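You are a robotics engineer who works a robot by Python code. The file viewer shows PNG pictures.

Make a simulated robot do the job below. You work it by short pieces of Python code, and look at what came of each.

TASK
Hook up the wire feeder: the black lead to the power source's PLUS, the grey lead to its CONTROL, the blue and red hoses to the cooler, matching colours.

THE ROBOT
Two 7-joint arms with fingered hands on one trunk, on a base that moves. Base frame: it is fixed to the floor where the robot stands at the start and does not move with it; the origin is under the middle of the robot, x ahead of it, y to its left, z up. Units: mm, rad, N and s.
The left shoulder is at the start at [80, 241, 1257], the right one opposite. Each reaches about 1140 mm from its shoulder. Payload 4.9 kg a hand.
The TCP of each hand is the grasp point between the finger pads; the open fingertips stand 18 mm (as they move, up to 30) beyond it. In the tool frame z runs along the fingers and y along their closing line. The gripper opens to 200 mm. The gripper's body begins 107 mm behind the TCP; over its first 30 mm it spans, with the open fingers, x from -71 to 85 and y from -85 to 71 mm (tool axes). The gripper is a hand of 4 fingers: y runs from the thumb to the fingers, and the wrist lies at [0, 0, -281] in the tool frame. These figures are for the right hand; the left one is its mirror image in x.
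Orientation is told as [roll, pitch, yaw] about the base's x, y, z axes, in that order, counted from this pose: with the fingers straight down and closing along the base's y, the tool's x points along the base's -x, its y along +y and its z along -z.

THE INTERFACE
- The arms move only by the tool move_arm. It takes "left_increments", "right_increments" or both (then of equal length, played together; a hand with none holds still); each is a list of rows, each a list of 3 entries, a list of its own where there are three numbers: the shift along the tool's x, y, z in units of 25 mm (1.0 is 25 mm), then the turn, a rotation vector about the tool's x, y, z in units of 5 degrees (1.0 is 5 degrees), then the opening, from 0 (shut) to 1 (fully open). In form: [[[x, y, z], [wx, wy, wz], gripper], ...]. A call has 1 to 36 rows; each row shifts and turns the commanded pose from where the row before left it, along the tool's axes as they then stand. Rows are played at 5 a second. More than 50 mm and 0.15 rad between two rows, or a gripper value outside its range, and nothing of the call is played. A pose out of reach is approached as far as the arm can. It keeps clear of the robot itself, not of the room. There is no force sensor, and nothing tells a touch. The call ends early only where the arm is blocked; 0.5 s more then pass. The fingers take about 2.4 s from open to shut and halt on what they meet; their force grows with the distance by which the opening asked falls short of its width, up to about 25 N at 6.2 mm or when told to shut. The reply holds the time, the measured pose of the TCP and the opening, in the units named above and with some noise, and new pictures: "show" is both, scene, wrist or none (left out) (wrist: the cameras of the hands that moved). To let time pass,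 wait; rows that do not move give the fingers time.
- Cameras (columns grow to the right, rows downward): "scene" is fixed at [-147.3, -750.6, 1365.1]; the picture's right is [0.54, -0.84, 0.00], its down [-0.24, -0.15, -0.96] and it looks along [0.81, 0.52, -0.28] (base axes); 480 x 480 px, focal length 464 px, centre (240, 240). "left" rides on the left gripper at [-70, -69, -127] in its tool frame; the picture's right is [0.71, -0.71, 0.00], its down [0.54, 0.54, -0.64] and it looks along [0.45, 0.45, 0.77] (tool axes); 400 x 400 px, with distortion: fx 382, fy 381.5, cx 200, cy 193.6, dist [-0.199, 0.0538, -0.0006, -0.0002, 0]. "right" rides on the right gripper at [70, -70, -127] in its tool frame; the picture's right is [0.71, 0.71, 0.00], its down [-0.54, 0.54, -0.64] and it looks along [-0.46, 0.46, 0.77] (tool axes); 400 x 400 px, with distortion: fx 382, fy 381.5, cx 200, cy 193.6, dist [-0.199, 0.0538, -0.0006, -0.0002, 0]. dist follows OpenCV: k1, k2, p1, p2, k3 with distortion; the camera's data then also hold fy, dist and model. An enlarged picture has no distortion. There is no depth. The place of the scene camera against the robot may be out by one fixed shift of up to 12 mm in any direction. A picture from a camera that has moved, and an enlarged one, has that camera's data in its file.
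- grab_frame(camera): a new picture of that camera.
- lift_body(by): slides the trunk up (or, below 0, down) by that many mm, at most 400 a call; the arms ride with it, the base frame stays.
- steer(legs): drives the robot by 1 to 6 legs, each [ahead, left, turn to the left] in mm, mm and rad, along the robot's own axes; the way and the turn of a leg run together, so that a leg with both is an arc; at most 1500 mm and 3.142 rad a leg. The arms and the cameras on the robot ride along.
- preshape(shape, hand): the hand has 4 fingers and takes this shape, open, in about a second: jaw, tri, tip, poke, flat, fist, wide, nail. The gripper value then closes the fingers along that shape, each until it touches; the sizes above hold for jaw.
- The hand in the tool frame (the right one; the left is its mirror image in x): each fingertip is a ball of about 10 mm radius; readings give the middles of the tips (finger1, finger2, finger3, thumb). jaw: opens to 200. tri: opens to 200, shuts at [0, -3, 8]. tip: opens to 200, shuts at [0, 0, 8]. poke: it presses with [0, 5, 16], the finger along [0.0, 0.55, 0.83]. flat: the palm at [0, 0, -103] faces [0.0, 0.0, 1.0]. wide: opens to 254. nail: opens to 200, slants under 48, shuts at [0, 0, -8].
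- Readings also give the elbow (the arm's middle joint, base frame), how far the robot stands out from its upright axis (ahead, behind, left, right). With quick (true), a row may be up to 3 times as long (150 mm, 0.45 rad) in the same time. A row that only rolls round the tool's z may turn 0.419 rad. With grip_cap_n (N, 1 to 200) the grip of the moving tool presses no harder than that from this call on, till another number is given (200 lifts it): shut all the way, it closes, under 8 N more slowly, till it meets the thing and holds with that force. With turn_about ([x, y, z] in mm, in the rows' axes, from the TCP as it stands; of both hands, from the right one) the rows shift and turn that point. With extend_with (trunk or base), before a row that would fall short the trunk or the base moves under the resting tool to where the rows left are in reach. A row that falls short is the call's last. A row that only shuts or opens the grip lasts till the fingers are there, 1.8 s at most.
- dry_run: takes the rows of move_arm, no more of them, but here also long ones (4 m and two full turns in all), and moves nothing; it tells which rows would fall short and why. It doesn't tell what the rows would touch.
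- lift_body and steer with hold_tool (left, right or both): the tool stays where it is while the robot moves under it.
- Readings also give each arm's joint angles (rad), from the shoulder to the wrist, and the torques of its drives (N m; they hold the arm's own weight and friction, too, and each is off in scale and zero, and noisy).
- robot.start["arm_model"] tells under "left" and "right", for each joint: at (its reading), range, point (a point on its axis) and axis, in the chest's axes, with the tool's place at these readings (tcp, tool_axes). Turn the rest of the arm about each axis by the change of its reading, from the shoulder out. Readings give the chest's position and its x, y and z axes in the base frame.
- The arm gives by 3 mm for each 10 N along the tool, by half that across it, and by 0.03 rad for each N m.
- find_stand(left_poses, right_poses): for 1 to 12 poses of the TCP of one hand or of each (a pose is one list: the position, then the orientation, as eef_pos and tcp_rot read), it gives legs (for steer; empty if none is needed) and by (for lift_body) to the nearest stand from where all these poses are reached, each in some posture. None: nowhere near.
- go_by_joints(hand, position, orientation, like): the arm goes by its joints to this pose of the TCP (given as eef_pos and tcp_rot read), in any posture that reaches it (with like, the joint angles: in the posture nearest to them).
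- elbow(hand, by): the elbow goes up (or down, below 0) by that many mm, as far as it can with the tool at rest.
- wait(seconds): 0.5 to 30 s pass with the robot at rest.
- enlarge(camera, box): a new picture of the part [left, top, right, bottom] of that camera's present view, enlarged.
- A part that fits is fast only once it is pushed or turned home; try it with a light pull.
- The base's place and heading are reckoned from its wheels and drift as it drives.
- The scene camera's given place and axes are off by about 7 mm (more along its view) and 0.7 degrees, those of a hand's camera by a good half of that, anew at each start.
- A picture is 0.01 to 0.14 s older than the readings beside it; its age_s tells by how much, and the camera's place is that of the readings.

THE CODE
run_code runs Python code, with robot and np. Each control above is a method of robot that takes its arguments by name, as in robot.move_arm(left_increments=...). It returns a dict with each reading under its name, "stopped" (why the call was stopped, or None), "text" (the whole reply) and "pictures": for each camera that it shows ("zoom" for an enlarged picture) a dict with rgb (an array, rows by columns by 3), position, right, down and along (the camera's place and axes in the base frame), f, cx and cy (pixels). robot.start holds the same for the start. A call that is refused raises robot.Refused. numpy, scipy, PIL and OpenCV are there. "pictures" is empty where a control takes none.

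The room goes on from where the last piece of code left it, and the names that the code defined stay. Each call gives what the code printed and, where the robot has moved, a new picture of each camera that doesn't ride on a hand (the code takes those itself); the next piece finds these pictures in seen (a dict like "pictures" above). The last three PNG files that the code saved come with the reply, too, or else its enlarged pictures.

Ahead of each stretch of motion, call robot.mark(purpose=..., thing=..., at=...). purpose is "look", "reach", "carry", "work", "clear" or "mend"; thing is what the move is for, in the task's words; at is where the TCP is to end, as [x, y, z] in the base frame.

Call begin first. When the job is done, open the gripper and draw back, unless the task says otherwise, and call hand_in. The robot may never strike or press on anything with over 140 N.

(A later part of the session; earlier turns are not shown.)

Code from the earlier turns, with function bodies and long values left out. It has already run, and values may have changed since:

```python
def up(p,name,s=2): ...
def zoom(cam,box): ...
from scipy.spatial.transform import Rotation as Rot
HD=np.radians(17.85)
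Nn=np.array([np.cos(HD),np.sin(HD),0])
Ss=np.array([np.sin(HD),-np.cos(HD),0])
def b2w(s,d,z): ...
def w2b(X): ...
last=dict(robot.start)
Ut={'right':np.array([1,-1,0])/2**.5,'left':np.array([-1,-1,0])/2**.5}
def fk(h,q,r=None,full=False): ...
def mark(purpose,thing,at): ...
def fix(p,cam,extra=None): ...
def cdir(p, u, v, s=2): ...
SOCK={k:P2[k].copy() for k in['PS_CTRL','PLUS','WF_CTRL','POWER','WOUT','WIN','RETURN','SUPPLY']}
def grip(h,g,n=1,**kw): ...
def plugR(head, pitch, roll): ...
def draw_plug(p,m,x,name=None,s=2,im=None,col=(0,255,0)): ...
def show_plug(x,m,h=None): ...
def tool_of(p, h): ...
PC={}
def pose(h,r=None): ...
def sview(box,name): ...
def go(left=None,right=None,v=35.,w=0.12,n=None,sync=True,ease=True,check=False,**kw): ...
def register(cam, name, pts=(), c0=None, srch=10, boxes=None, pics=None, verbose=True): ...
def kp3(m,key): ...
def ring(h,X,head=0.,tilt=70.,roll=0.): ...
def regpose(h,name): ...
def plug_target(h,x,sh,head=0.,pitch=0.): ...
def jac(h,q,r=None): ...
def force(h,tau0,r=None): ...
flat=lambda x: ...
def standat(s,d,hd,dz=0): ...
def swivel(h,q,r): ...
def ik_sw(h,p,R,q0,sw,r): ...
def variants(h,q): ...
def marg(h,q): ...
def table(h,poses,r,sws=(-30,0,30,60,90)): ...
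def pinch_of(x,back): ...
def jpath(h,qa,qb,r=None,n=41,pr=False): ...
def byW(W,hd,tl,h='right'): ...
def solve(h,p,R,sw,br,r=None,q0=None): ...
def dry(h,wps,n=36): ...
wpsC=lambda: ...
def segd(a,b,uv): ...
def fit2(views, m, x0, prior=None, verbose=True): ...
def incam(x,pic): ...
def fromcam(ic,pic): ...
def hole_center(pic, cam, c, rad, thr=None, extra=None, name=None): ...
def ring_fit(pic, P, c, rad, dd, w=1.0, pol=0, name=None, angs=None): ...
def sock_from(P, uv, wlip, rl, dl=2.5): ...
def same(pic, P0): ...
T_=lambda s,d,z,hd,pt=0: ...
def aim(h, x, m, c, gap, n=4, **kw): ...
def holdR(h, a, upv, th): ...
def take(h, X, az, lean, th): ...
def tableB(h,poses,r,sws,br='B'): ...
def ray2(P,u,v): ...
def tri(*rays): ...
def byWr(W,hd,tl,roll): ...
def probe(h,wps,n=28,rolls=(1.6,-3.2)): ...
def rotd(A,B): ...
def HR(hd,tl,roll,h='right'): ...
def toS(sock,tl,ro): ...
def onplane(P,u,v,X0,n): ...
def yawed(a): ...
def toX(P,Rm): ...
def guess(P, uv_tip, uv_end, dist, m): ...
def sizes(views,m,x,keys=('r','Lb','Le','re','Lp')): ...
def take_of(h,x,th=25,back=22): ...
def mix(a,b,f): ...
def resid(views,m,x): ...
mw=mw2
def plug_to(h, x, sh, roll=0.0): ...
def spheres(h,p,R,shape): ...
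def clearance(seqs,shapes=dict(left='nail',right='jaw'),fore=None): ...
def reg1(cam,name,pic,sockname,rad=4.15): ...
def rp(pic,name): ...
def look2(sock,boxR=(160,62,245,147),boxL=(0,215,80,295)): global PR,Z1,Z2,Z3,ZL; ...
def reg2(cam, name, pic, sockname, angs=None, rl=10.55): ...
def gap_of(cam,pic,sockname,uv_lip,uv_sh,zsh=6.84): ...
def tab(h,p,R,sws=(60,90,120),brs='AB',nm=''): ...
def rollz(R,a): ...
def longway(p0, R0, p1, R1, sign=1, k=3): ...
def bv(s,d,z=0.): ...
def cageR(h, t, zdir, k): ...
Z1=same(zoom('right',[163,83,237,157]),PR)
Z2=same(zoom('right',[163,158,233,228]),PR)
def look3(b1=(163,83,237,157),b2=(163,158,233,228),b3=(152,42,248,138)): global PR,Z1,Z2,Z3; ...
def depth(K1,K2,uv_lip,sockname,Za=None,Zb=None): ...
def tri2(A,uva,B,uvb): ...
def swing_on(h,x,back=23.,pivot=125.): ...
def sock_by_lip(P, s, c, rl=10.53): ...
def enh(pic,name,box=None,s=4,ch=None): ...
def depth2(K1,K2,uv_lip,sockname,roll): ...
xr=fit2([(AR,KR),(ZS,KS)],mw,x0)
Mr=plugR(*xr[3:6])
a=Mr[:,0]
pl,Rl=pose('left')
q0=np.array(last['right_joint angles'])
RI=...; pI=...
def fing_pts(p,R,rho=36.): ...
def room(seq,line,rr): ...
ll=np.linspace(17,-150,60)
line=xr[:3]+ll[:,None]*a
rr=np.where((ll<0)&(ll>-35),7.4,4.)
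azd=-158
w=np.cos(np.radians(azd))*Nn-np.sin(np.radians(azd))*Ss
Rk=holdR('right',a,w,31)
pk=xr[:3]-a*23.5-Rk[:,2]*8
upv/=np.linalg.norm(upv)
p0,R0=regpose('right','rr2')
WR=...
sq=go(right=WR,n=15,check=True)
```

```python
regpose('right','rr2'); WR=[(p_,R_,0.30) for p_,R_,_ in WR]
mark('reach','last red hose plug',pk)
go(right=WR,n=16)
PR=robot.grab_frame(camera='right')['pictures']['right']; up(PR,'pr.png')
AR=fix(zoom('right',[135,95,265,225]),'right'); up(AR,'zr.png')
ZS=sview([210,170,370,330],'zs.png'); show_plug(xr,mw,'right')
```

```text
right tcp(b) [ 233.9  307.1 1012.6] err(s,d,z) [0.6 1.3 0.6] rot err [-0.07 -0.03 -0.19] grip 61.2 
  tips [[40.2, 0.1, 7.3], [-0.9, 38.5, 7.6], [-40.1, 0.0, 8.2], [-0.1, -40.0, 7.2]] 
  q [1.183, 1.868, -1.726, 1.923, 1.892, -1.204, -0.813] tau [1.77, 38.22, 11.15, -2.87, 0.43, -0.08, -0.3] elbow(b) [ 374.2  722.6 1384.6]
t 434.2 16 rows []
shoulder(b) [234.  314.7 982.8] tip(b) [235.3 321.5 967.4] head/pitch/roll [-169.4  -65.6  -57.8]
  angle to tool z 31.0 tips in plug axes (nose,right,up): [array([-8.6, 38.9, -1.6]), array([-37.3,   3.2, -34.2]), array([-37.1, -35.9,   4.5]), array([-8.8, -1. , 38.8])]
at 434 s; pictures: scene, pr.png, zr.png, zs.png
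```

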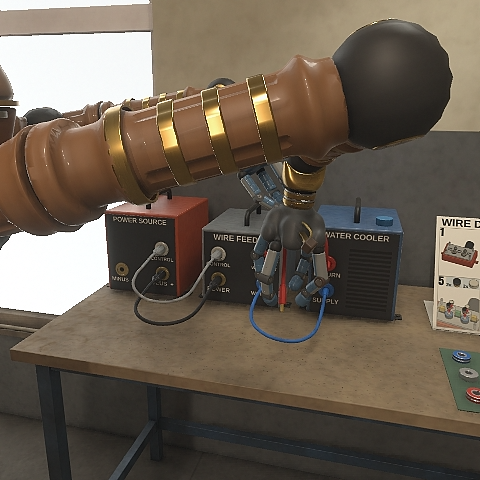

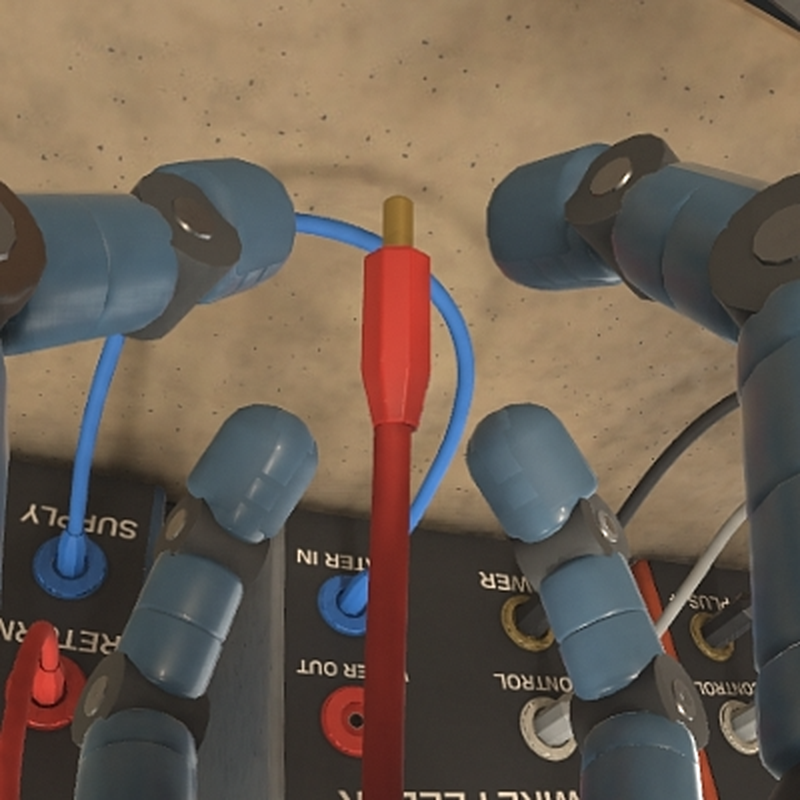

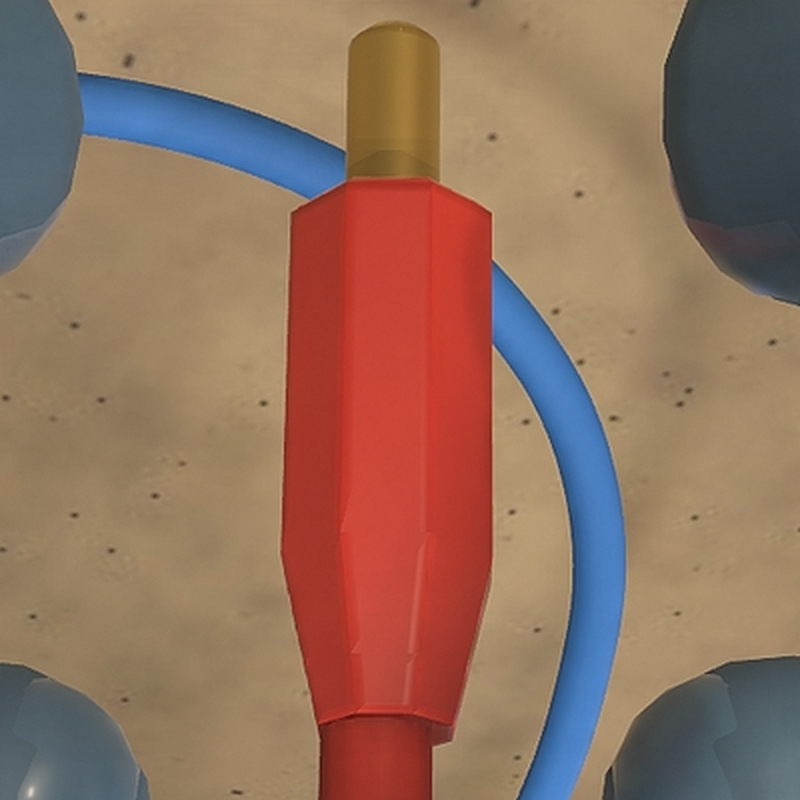

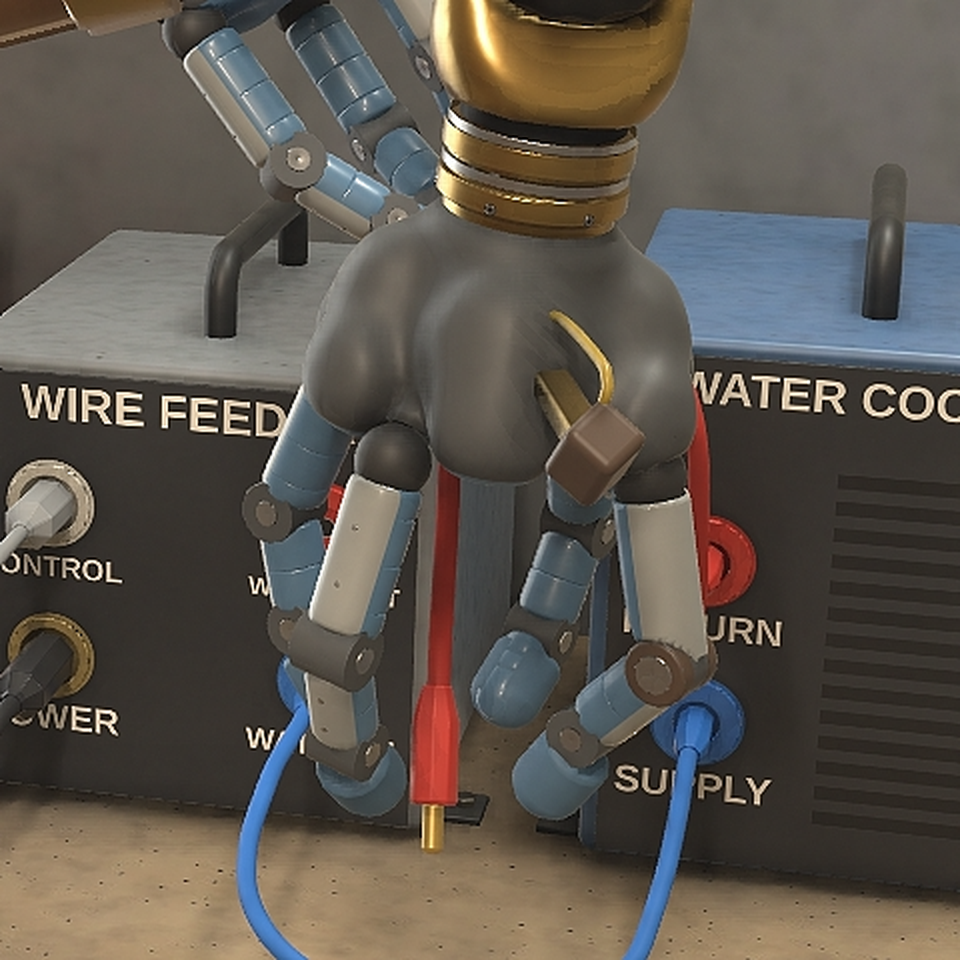

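```python
grip('right',0.0,n=2,grip_cap_n=10)
look3(); up(PR,'pr.png')
```

```text
right tcp(b) [ 233.9  307.1 1012.9] err(s,d,z) [0.6 1.4 0.8] rot err [-0.08 -0.07 -0.18] grip 15.7 
  tips [[13.1, 0.2, 7.5], [0.7, 13.0, 8.0], [-17.8, -0.8, 7.3], [-0.4, -17.7, 6.6]] 
  q [1.185, 1.868, -1.726, 1.923, 1.892, -1.203, -0.813] tau [1.04, 38.0, 10.82, -3.66, 0.5, -0.28, -0.32] elbow(b) [ 374.9  723.3 1384.9]
t 436.8 None []
at 437 s; pictures: scene, z1.png, z2.png, pr.png
```

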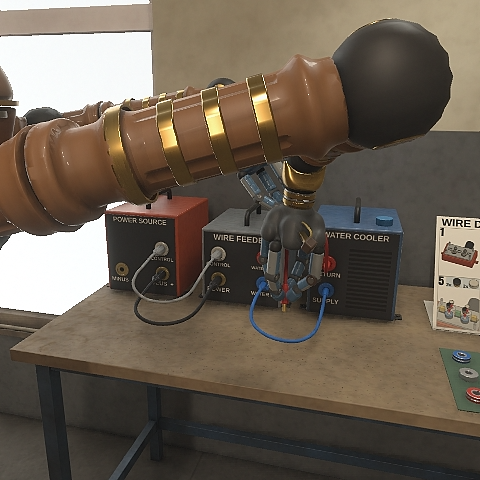

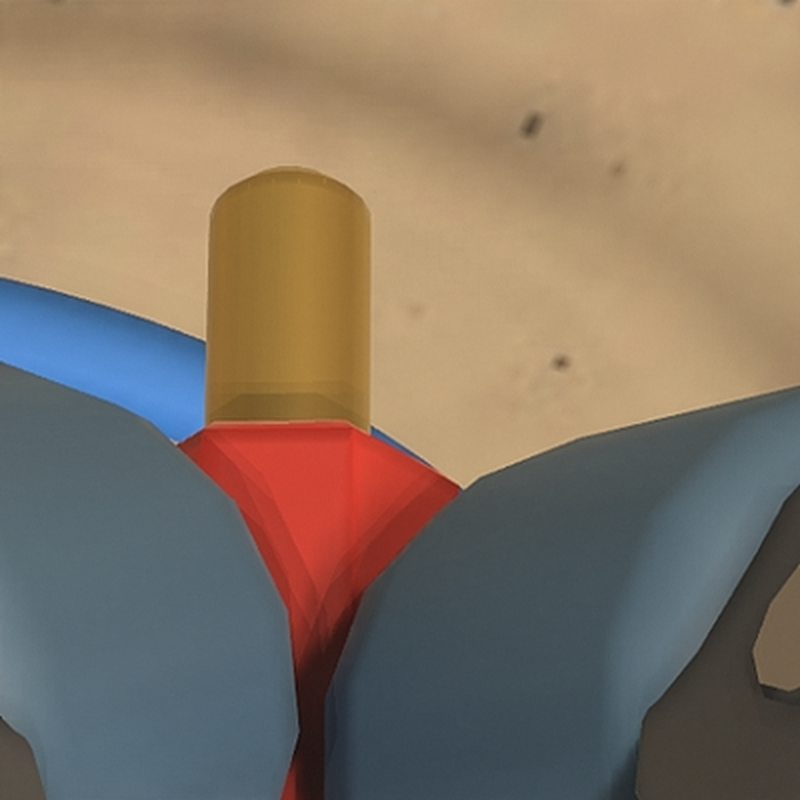

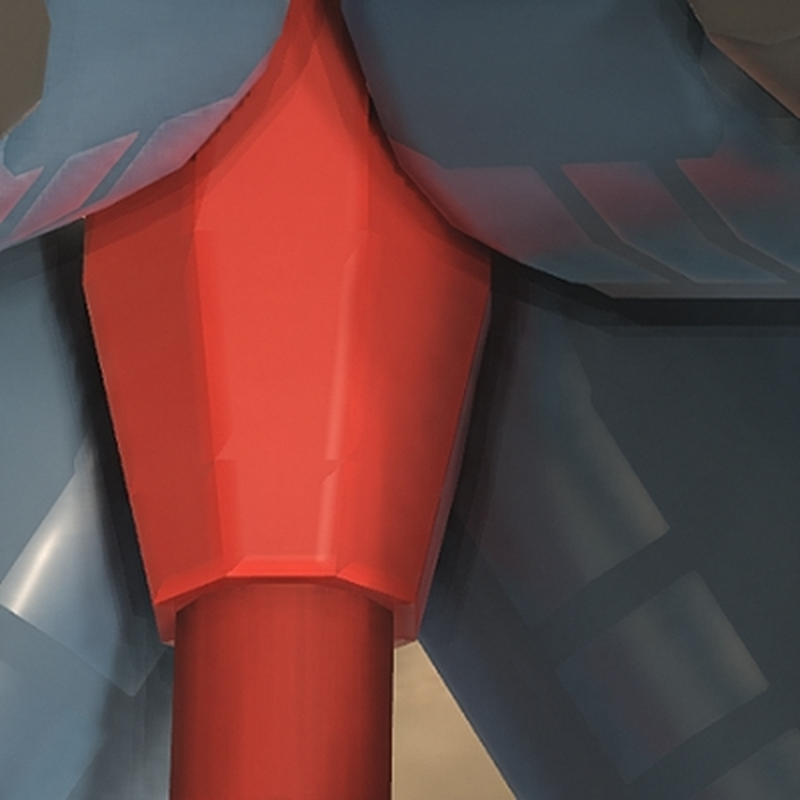

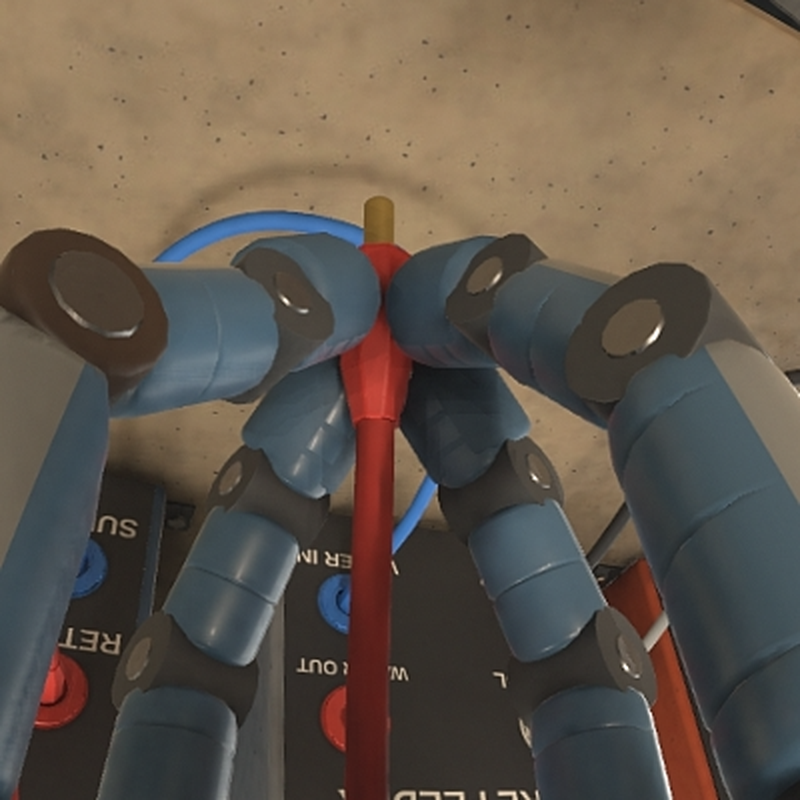

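```python
A1,A2=fix(Z1,'right'),fix(Z2,'right')
K1={'t':(291,165),'pL':(207,310),'pR':(370,310),'s7':(206,429),'s0':(353,428),'E:s0:s1':(460,488)}
K2=dict(b7=(196,230),b0=(366,231),b6=(85,284),b1=(490,291),e7=(224,576),e0=(336,577),e6=(155,603),e1=(416,604),e5=(162,640),e2=(417,640))
xh=fit2([(A1,K1),(A2,K2)],mw,xr if False else toX(xr[:3],np.c_[a,np.cross(a,upv),upv])); show_plug(xh,mw,'right')
pl,Rl=pose('left'); XLr=b2w(-120,290,1250)
mark('clear','red hose, let go by the left hand',XLr)
grip('left',0.19,n=2,grip_cap_n=20)
RAMP=3.
go(left=[(pl-Rl[:,2]*65,Rl,0.19),(b2w(60,200,1255),Rl,0.19),(XLr,Rl,0.19)],n=15)
PR=robot.grab_frame(camera='right')['pictures']['right']; up(PR,'pr.png')
ZS=sview([190,130,400,340],'zs.png')
```

```text
rms 2.59 sd [0.1 0.1 0.2] [0.2 0.3 0.4] res [-2, 1, -1, 0, -1, -1, 1, 0, 2, 0, 8, 2, 7, 0, 5, -1, -3, 1, 0, 0, -2, -3, 0, 0, -1, -3, 0, 0, 0]
shoulder(b) [236.6 312.1 982.9] tip(b) [237.5 318.  967.2] head/pitch/roll [-171.1  -69.2  -14.6]
  angle to tool z 27.3 tips in plug axes (nose,right,up): [array([-18.4,  13. ,  10.1]), array([-26.2,  13. ,  -5.9]), array([-28.3,  -9.9,  -8.3]), array([-17.8,  -9.2,  13.6])]
left tcp(b) [ 223.5  186.9 1162.1] err(s,d,z) [ 1.5 -1.1  0.1] rot err [ 0.1  -0.08 -0.43] grip 38.5 
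  tips [[-28.3, -0.1, 9.8], [-0.5, 29.5, 7.8], [28.9, -0.7, 8.0], [-0.3, -29.6, 8.4]] 
  q [0.028, 1.665, -1.401, 1.161, -1.297, 1.147, 0.365] tau [2.68, 47.57, 21.46, -3.24, 0.67, -0.38, 0.03] elbow(b) [-346.3  236.3 1309.1]
t 438.3 None []
left tcp(b) [-120.6  291.4 1251.7] err(s,d,z) [-0.6  1.4  1.7] rot err [-0.02  0.09  0.11] grip 38.5 
  tips [[-28.3, -0.1, 9.8], [-0.5, 29.5, 7.8], [28.9, -0.7, 8.0], [-0.3, -29.6, 8.4]] 
  q [0.791, 1.691, -1.121, 2.089, -1.138, 1.236, 0.637] tau [2.01, 32.04, 20.54, -6.52, 0.71, -0.37, -0.04] elbow(b) [-680.7  242.1 1328.2]
t 442.1 15 rows []
at 443 s; pictures: scene, pr.png, zs.png
```

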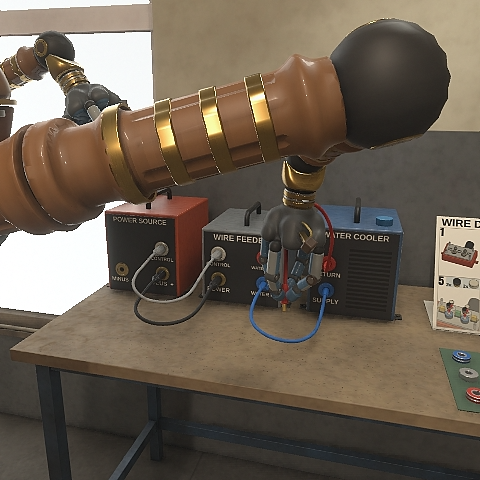

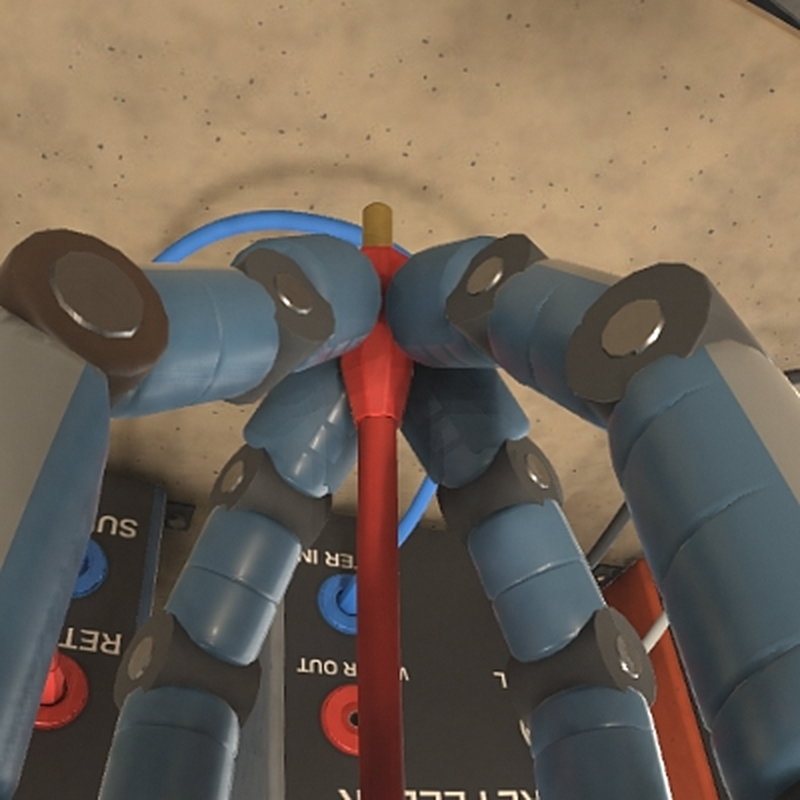

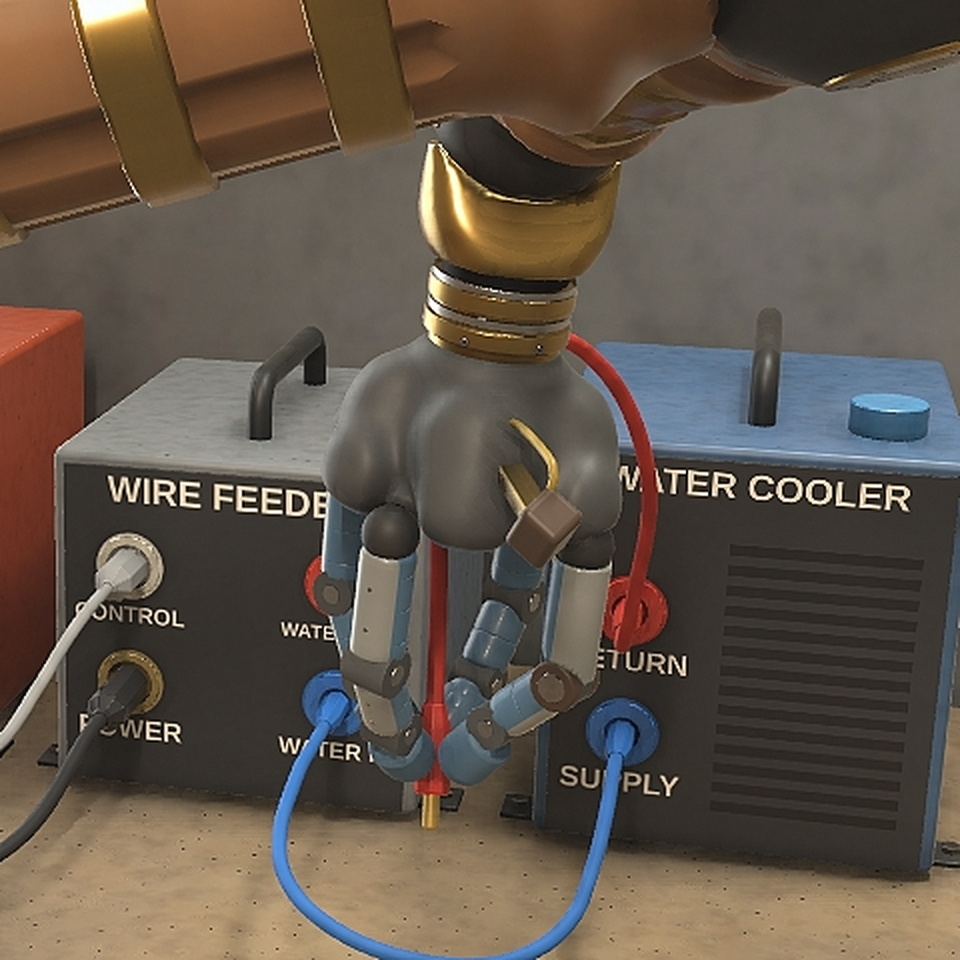

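```python
c=SOCK['WOUT']; p0,R0=pose('right'); pI,RI=ring('right',c-Nn*66,0,65,-15)
W,an=longway(p0,R0,pI,RI,1,6); print(an)
fr=[0.10,0.22,0.36,0.52,0.70,0.88]
WR=[(p0+(pI-p0)*f+bv(-12,0,0)*np.sin(np.pi*f),R_,None) for f,(_,R_) in zip(fr,W)]+[(pI,RI,None)]
nose_t=R0.T@plugR(*xh[3:6])[:,0]
for P_,R_,_ in WR:
    n_=-(R_@nose_t); cam=R_@Ut['right']; print(np.round(w2b(P_)),'hose dir',np.round([n_@Ss,-n_@Nn,n_[2]],2).tolist(),'cam',np.round(w2b(P_+cam*105-R_[:,2]*127)),'wrist',np.round(w2b(P_-R_[:,2]*281)))
RAMP=4.
sq=go(right=WR,n=34,check=True); pl,Rl=pose('left'); print(min(clearance(dict(left=[(pl,Rl)]*34,right=sq['right']),dict(left='jaw',right='jaw'))))
print(dry('right',[(a_,b_) for a_,b_,_ in WR]+[(pI+Nn*55,RI)])['text'][:200])
```

```text
3.2627824144135102
[ 220.  283. 1009.] hose dir [0.17, -0.21, 0.96] cam [ 211.  416. 1106.] wrist [ 245.  356. 1279.]
[ 203.  255. 1004.] hose dir [0.36, 0.06, 0.93] cam [ 138.  380. 1090.] wrist [ 218.  375. 1258.]
[185. 223. 999.] hose dir [0.45, 0.41, 0.79] cam [  85.  320. 1087.] wrist [ 188.  385. 1228.]
[167. 185. 993.] hose dir [0.42, 0.73, 0.55] cam [  62.  254. 1099.] wrist [ 159.  385. 1190.]
[151. 143. 986.] hose dir [0.26, 0.94, 0.24] cam [  69.  201. 1117.] wrist [ 131.  374. 1144.]
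[137. 101. 978.] hose dir [0.01, 1.0, -0.04] cam [  99.  172. 1122.] wrist [ 107.  356. 1093.]
[129.  73. 974.] hose dir [0.01, 1.0, -0.04] cam [  91.  144. 1118.] wrist [  99.  328. 1089.]
34 rows
every row is in reach
right fingertips at the last pose, as now bent (base frame): [[839.0, -193.0, 979.0], [833.0, -200.0, 963.0], [826.0, -181.0, 955.0], [833.0, -173.0, 976.0]]
179
every row is in reach
right fingertips at the last pose, as now bent (base frame): [[891.0, -176.0, 979.0], [885.0, -183.0, 962.0], [878.0, -164.0, 954.0], [885.0, -156.0, 976.0]]
at 446 s; pictures: scene
```

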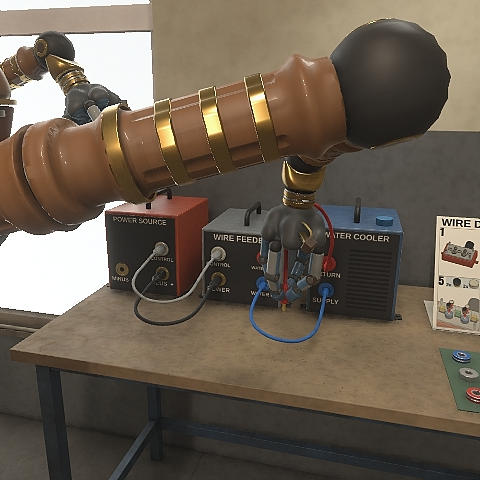

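```python
pI,RI=ring('right',c-Nn*66,0,65,-24)
W,an=longway(p0,R0,pI,RI,1,6)
WR=[(p0+(pI-p0)*f+bv(-12,0,0)*np.sin(np.pi*f),R_,None) for f,(_,R_) in zip(fr,W)]+[(pI,RI,None)]
mark('carry','red hose plug to the wire feeder WATER OUT',pI)
go(right=WR,n=33)
look3(); up(PR,'pr.png')
```

```text
right tcp(b) [128.   73.9 972.4] err(s,d,z) [-0.8  0.8 -1.3] rot err [-0.04  0.09  0.37] grip 15.7 
  tips [[13.1, 0.2, 7.5], [0.3, 14.0, 8.2], [-17.7, 1.0, 7.5], [-0.2, -16.7, 6.8]] 
  q [1.016, 0.747, -1.436, 2.063, 0.108, -1.068, 2.611] tau [1.46, 27.44, 8.19, 13.98, -1.26, 1.56, -0.26] elbow(b) [241.7 684.5 935.4]
t 453.7 33 rows []
at 454 s; pictures: scene, z1.png, z2.png, pr.png
```

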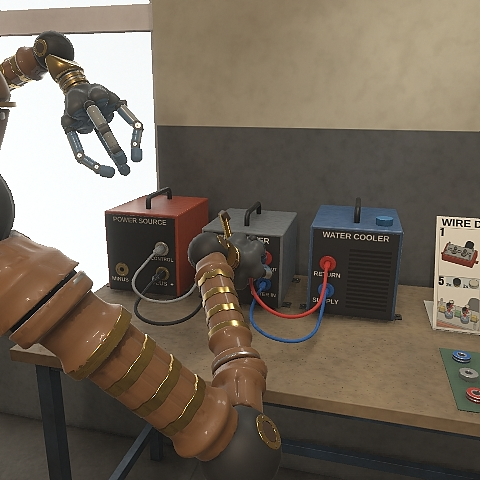

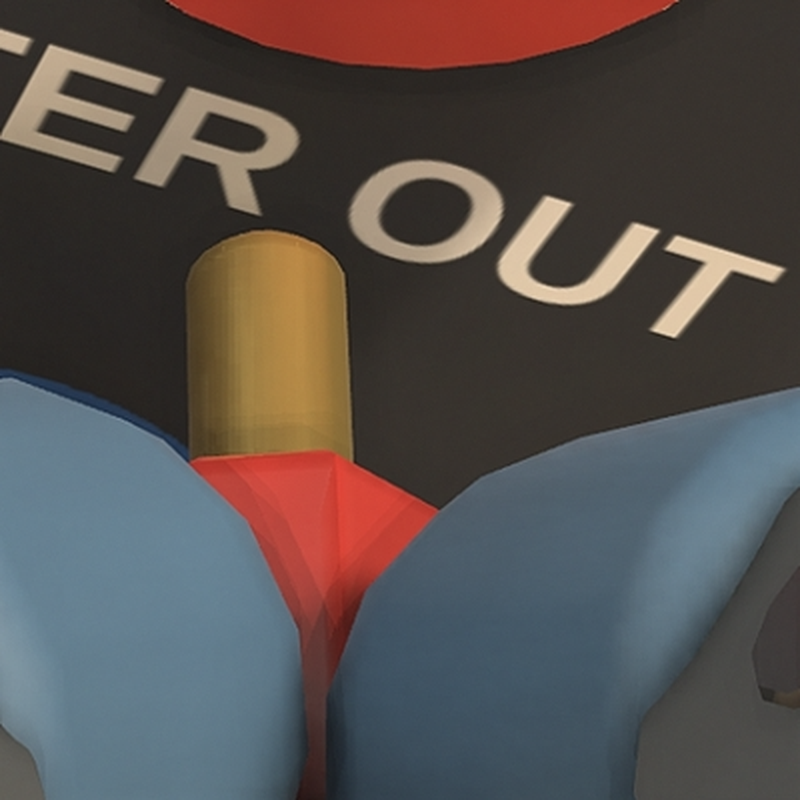

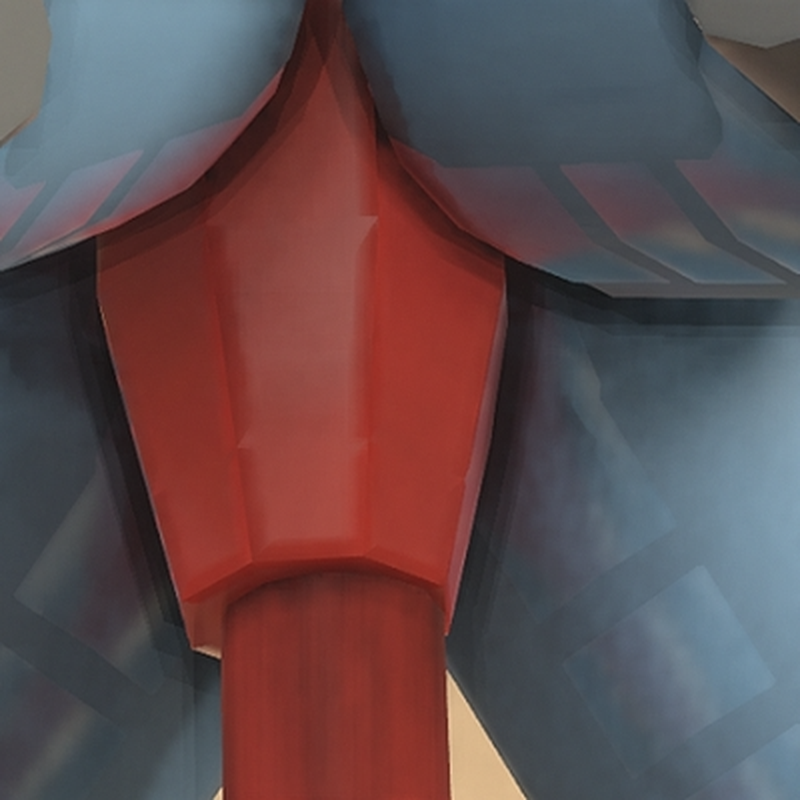

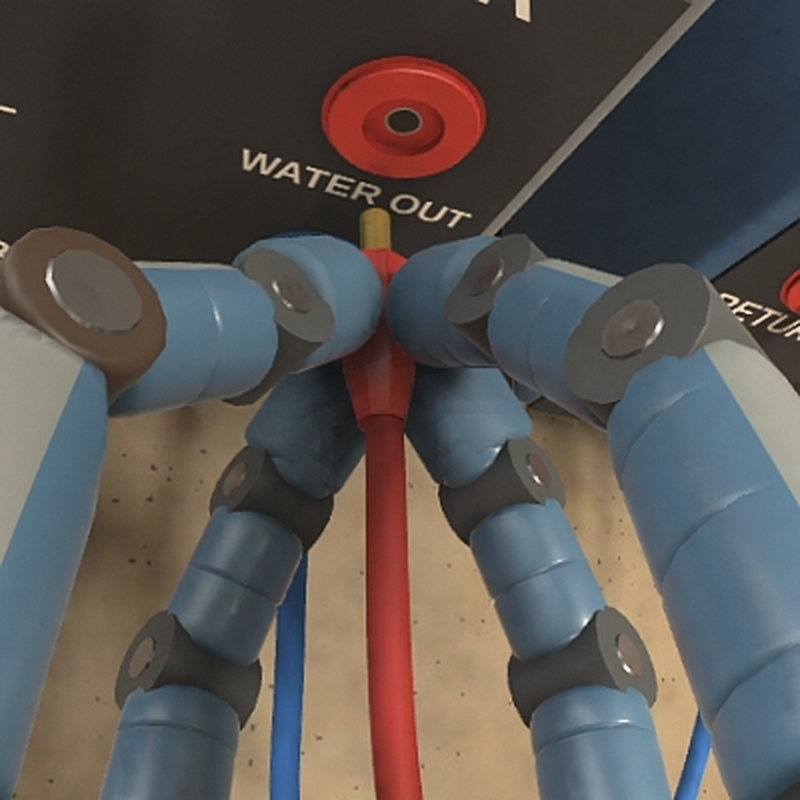

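```python
print(w2b(c))
Z3=same(zoom('right',[154,12,250,108]),PR)
uv,s=reg2('right','ro1',Z3,'WOUT',rl=10.5); uvh,rh=hole_center(Z3,'right',c,4.15)
register('right','ro1',pts=[(cdir(Z3,*uvh),c)])
A1,A2,A3=rp(Z1,'ro1'),rp(Z2,'ro1'),rp(Z3,'ro1'); s1=ring_fit(Z3,A3,c,10.5,2.5,w=0.6)
K1={'t':(264,229),'pL':(187,360),'pR':(350,360),'s0':(333,451),'E:s7:s0':(215,456),'E:s0:s1':(437,510)}
K2=dict(b7=(208,226),b0=(378,216),b6=(97,294),b1=(503,271),e7=(252,561),e0=(365,555),e6=(183,603),e1=(443,584),e5=(192,647),e2=(447,634))
xh=fit2([(A1,K1),(A2,K2)],mw,np.r_[c-Nn*42,HD,0,-0.45]); regpose('right','ro1'); show_plug(xh,mw,'right'); draw_plug(A1,mw,xh,'z1.png'); draw_plug(A2,mw,xh,'z2.png')
```

```text
[130.2  -0.2 970.6]
ring 10.5 2.5 offset [-0.09, -0.41] r 10.48 inl 74 / 90
ring 10.483429026698477 2.5 offset [0.01, -0.0] r 10.49 inl 81 / 90
hole seen at offset (s,z) [-0.13, -0.31] radius 4.12 inliers 72
ro1 11 matches; corr [ 0.5 -0.4  0.9] [ 0.04 -0.1   0.03] sd [0.4, 0.49, 0.39] rms 0.39
ring 10.5 2.5 offset [-0.06, -0.07] r 10.42 inl 81 / 90
rms 2.45 sd [0.3 0.1 0.3] [0.1 0.3 0.5] res [-3, 0, -1, 2, 3, -1, -1, 3, -1, 3, 1, 3, 1, 3, 2, 4, -1, -2, -1, -2, -4, -4, 3, 0, -4, 0, 3, -1]
shoulder(b) [126.1  43.5 965.3] tip(b) [125.7  26.8 964. ] head/pitch/roll [  1.2  -4.5 -26.4]
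  angle to tool z 21.4 tips in plug axes (nose,right,up): [array([-20.8,  14.3,   9.1]), array([-27. ,  14. ,  -8.7]), array([-28. ,  -8.1, -10.7]), array([-19.6,  -6.9,  12.7])]
at 454 s; pictures: ro1.png, z1.png, z2.png
```

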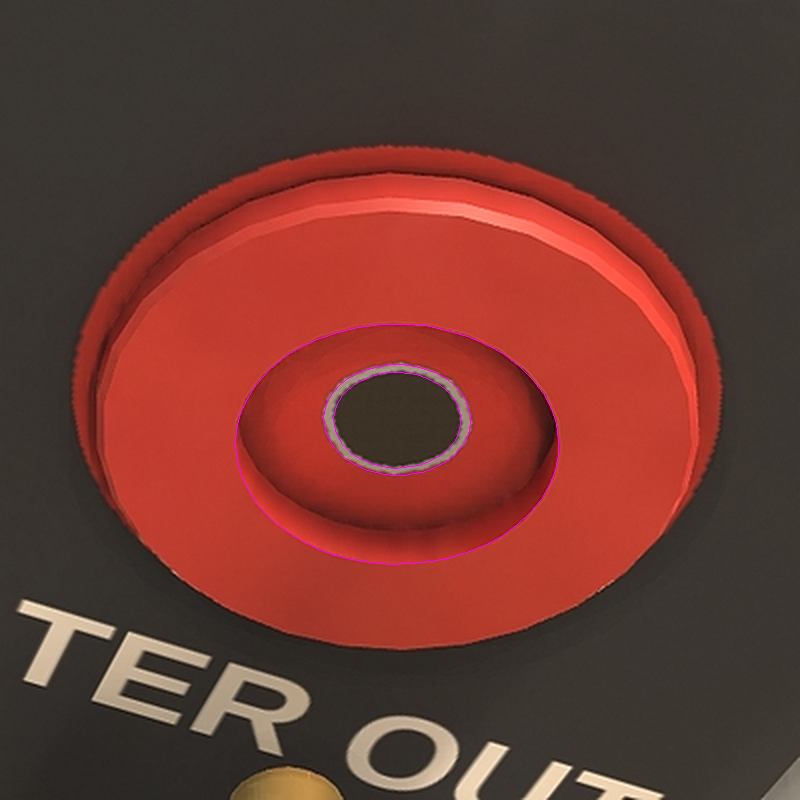

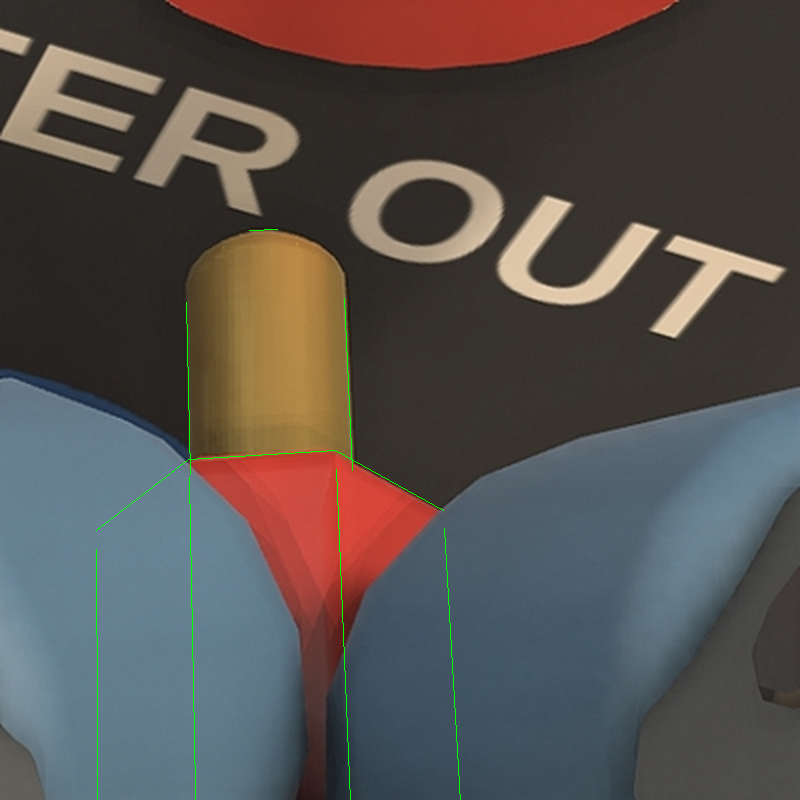

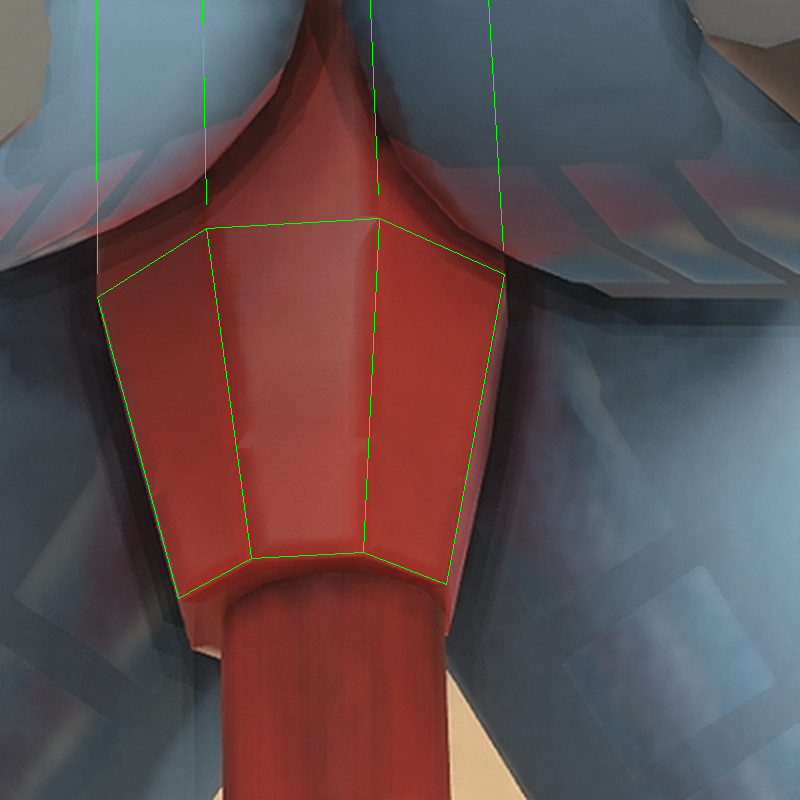

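```python
cs=sock_by_lip(A3,s1,c,10.48); print(w2b(cs)); regpose('right','ro1'); RAMP=3.
aim('right',xh,mw,cs,3.3,n=5,grip_cap_n=12)
look3(b3=(142,54,238,150)); uv,s=reg2('right','ro2',Z3,'WOUT',rl=10.5)
```

```text
[130.5  -1.  969.7]
right tcp(b) [134.2  49.1 974.3] err(s,d,z) [ 1.6  0.1 -1.4] rot err [-0.33  0.04  0.27] grip 15.5 
  tips [[13.1, 0.2, 7.5], [1.1, 13.3, 8.2], [-17.7, 1.0, 7.5], [-0.2, -16.7, 6.8]] 
  q [0.965, 0.67, -1.367, 1.997, 0.016, -0.976, 2.59] tau [1.38, 28.42, 7.85, 15.39, -0.95, 1.59, -0.28] elbow(b) [210.7 677.3 908.7]
t 455.9 5 rows []
ring 10.5 2.5 offset [1.87, 0.17] r 10.49 inl 61 / 90
ring 10.4924416410572 2.5 offset [0.01, -0.02] r 10.5 inl 76 / 90
at 456 s; pictures: scene, z1.png, z2.png, ro2.png
```

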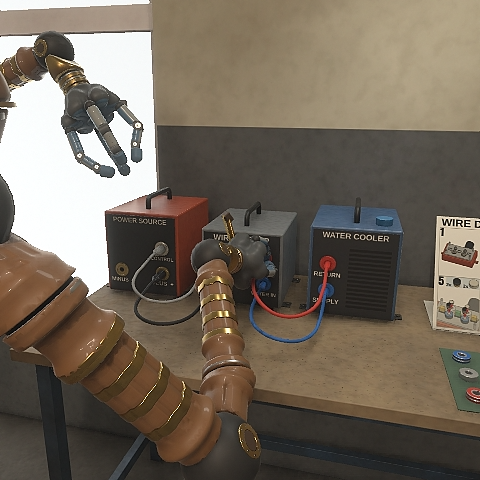

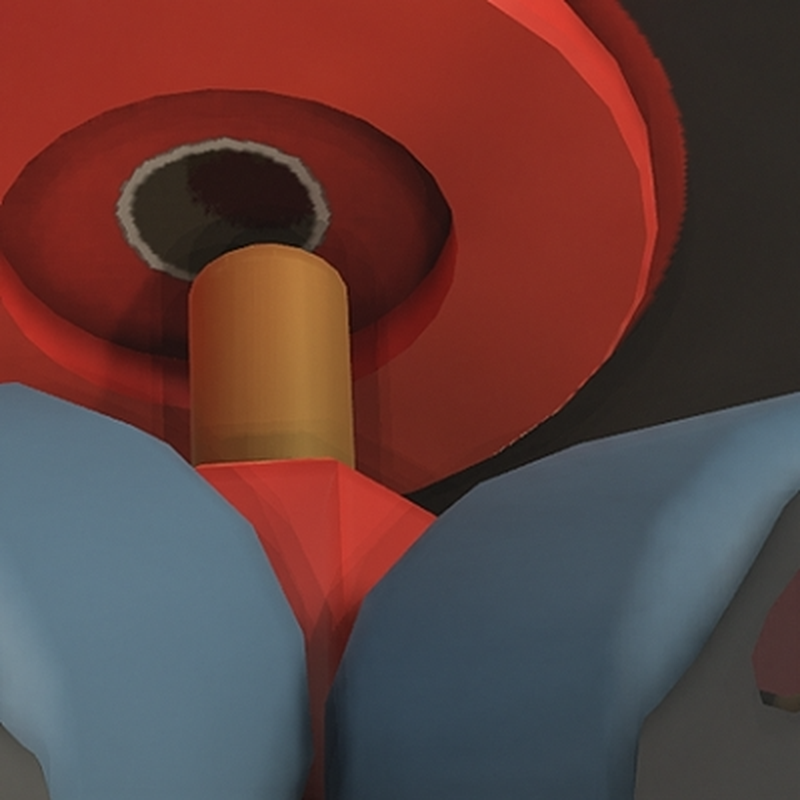

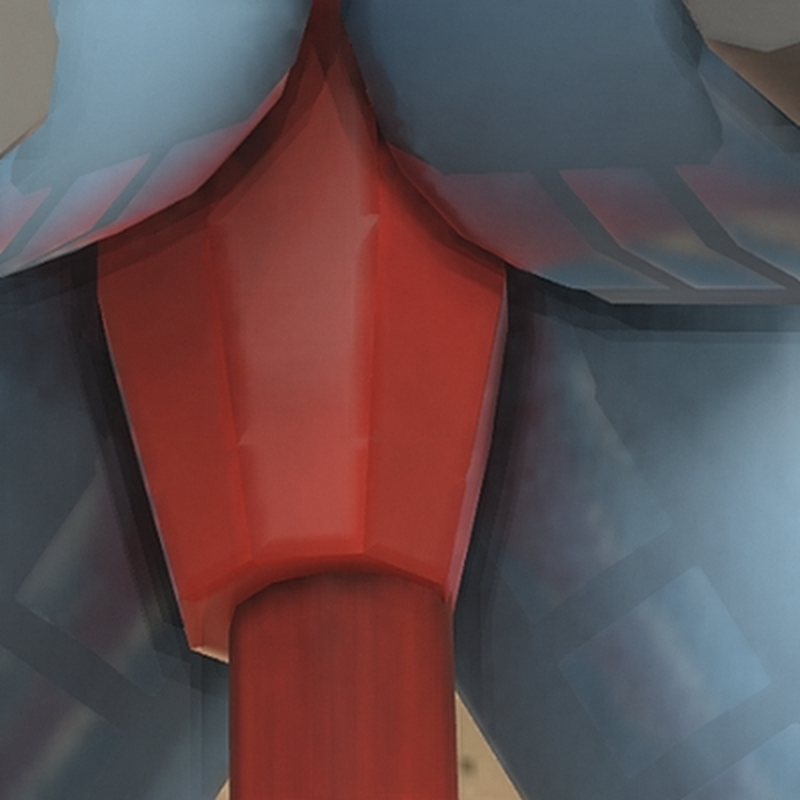

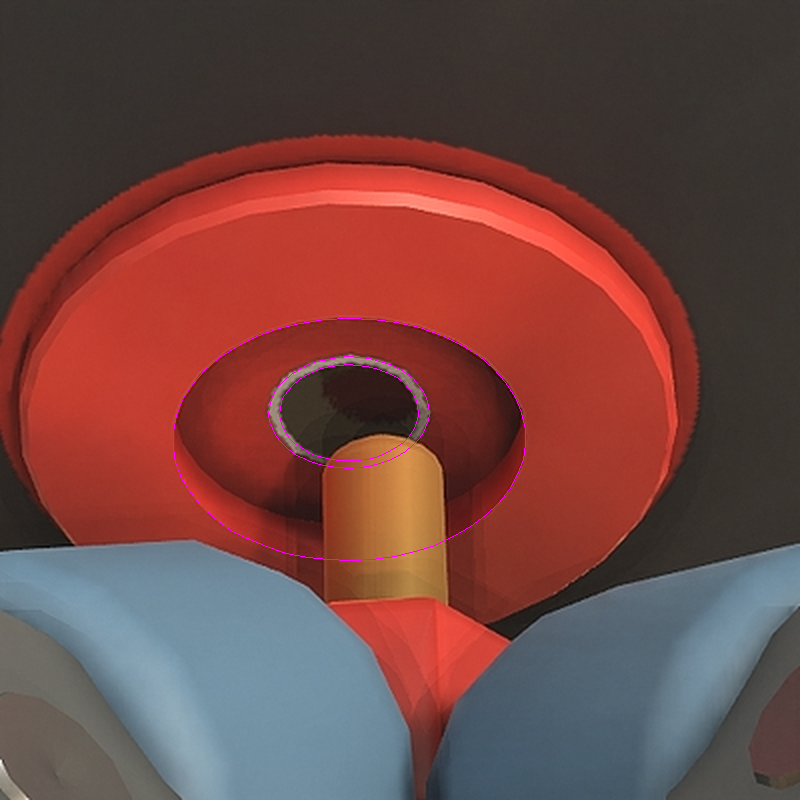

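```python
A1,A2,A3=fix(Z1,'right'),fix(Z2,'right'),fix(Z3,'right')
K1={'t':(267,243),'pL':(190,370),'pR':(352,370),'s0':(337,459),'E:s7:s0':(215,464),'E:s0:s1':(437,516)}
K2=dict(b7=(209,224),b0=(379,214),b6=(98,294),b1=(504,270),e7=(252,558),e0=(365,552),e6=(183,601),e1=(444,583),e5=(191,647))
xh=fit2([(A1,K1),(A2,K2)],mw,np.r_[c-Nn*20,HD,0,-0.45]); show_plug(xh,mw)
tip=xh[:3]+plugR(*xh[3:6])[:,0]*mw['Lp']
for rl in (10.46,10.52):
    cs=sock_by_lip(A3,s,c,rl); dlt=cs-tip; print(rl,'socket minus tip (s,n,z)',np.round([dlt@Ss,dlt@Nn,dlt[2]],2).tolist())
```

```text
rms 2.41 sd [0.3 0.1 0.3] [0.1 0.3 0.4] res [-3, 0, -1, 1, 1, -1, -1, 2, -1, 3, 1, 3, 1, 4, 2, 5, 0, -2, -1, -3, -4, -4, 3, -1, -1, 1]
shoulder(b) [134.3  19.3 970.4] tip(b) [134.5   2.4 970. ] head/pitch/roll [ -0.6  -1.1 -27. ]
10.46 socket minus tip (s,n,z) [-2.63, 2.11, 1.18]
10.52 socket minus tip (s,n,z) [-2.32, 2.82, 0.45]
at 456 s; pictures: none, as the robot has not moved
```

```python
cs=sock_by_lip(A3,s,c,10.49); PC[('right',last['time_s'],'avg')]=tool_of(PR,'right')
tau0=np.array(last['right_joint torques'])
mark('work','press the red hose plug into WATER OUT',pose('right')[0]+Nn*19)
aim('right',xh,mw,cs,1.8,n=2)
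look3(b3=(146,56,242,152)); uv,s=reg2('right','ro3',Z3,'WOUT',rl=10.5)
A1,A2,A3=fix(Z1,'right'),fix(Z2,'right'),fix(Z3,'right')
xh=fit2([(A1,K1),(A2,K2)],mw,xh,verbose=False); show_plug(xh,mw); tip=xh[:3]+plugR(*xh[3:6])[:,0]*mw['Lp']
dlt=sock_by_lip(A3,s,c,10.49)-tip; print('socket minus tip (s,n,z)',np.round([dlt@Ss,dlt@Nn,dlt[2]],2).tolist())
```

```text
right tcp(b) [132.   48.  973.9] err(s,d,z) [ 1.2 -0.5 -1.7] rot err [-0.22  0.24  0.15] grip 14.9 
  tips [[13.1, 0.2, 7.5], [1.1, 13.3, 8.2], [-17.5, -0.6, 7.6], [-0.2, -16.7, 6.8]] 
  q [0.972, 0.661, -1.37, 1.995, 0.012, -0.949, 2.588] tau [1.01, 28.16, 8.24, 15.11, -0.97, 1.65, -0.28] elbow(b) [208.  678.5 910.7]
t 456.8 2 rows []
ring 10.5 2.5 offset [-0.35, 0.74] r 10.38 inl 62 / 90
ring 10.37700554289136 2.5 offset [-0.01, -0.03] r 10.39 inl 71 / 90
shoulder(b) [131.   17.3 970.7] tip(b) [131.1   0.5 970.6] head/pitch/roll [ -0.   -0.2 -26.8]
socket minus tip (s,n,z) [-0.64, 1.88, -0.58]
at 457 s; pictures: scene, z1.png, z2.png, ro3.png
```

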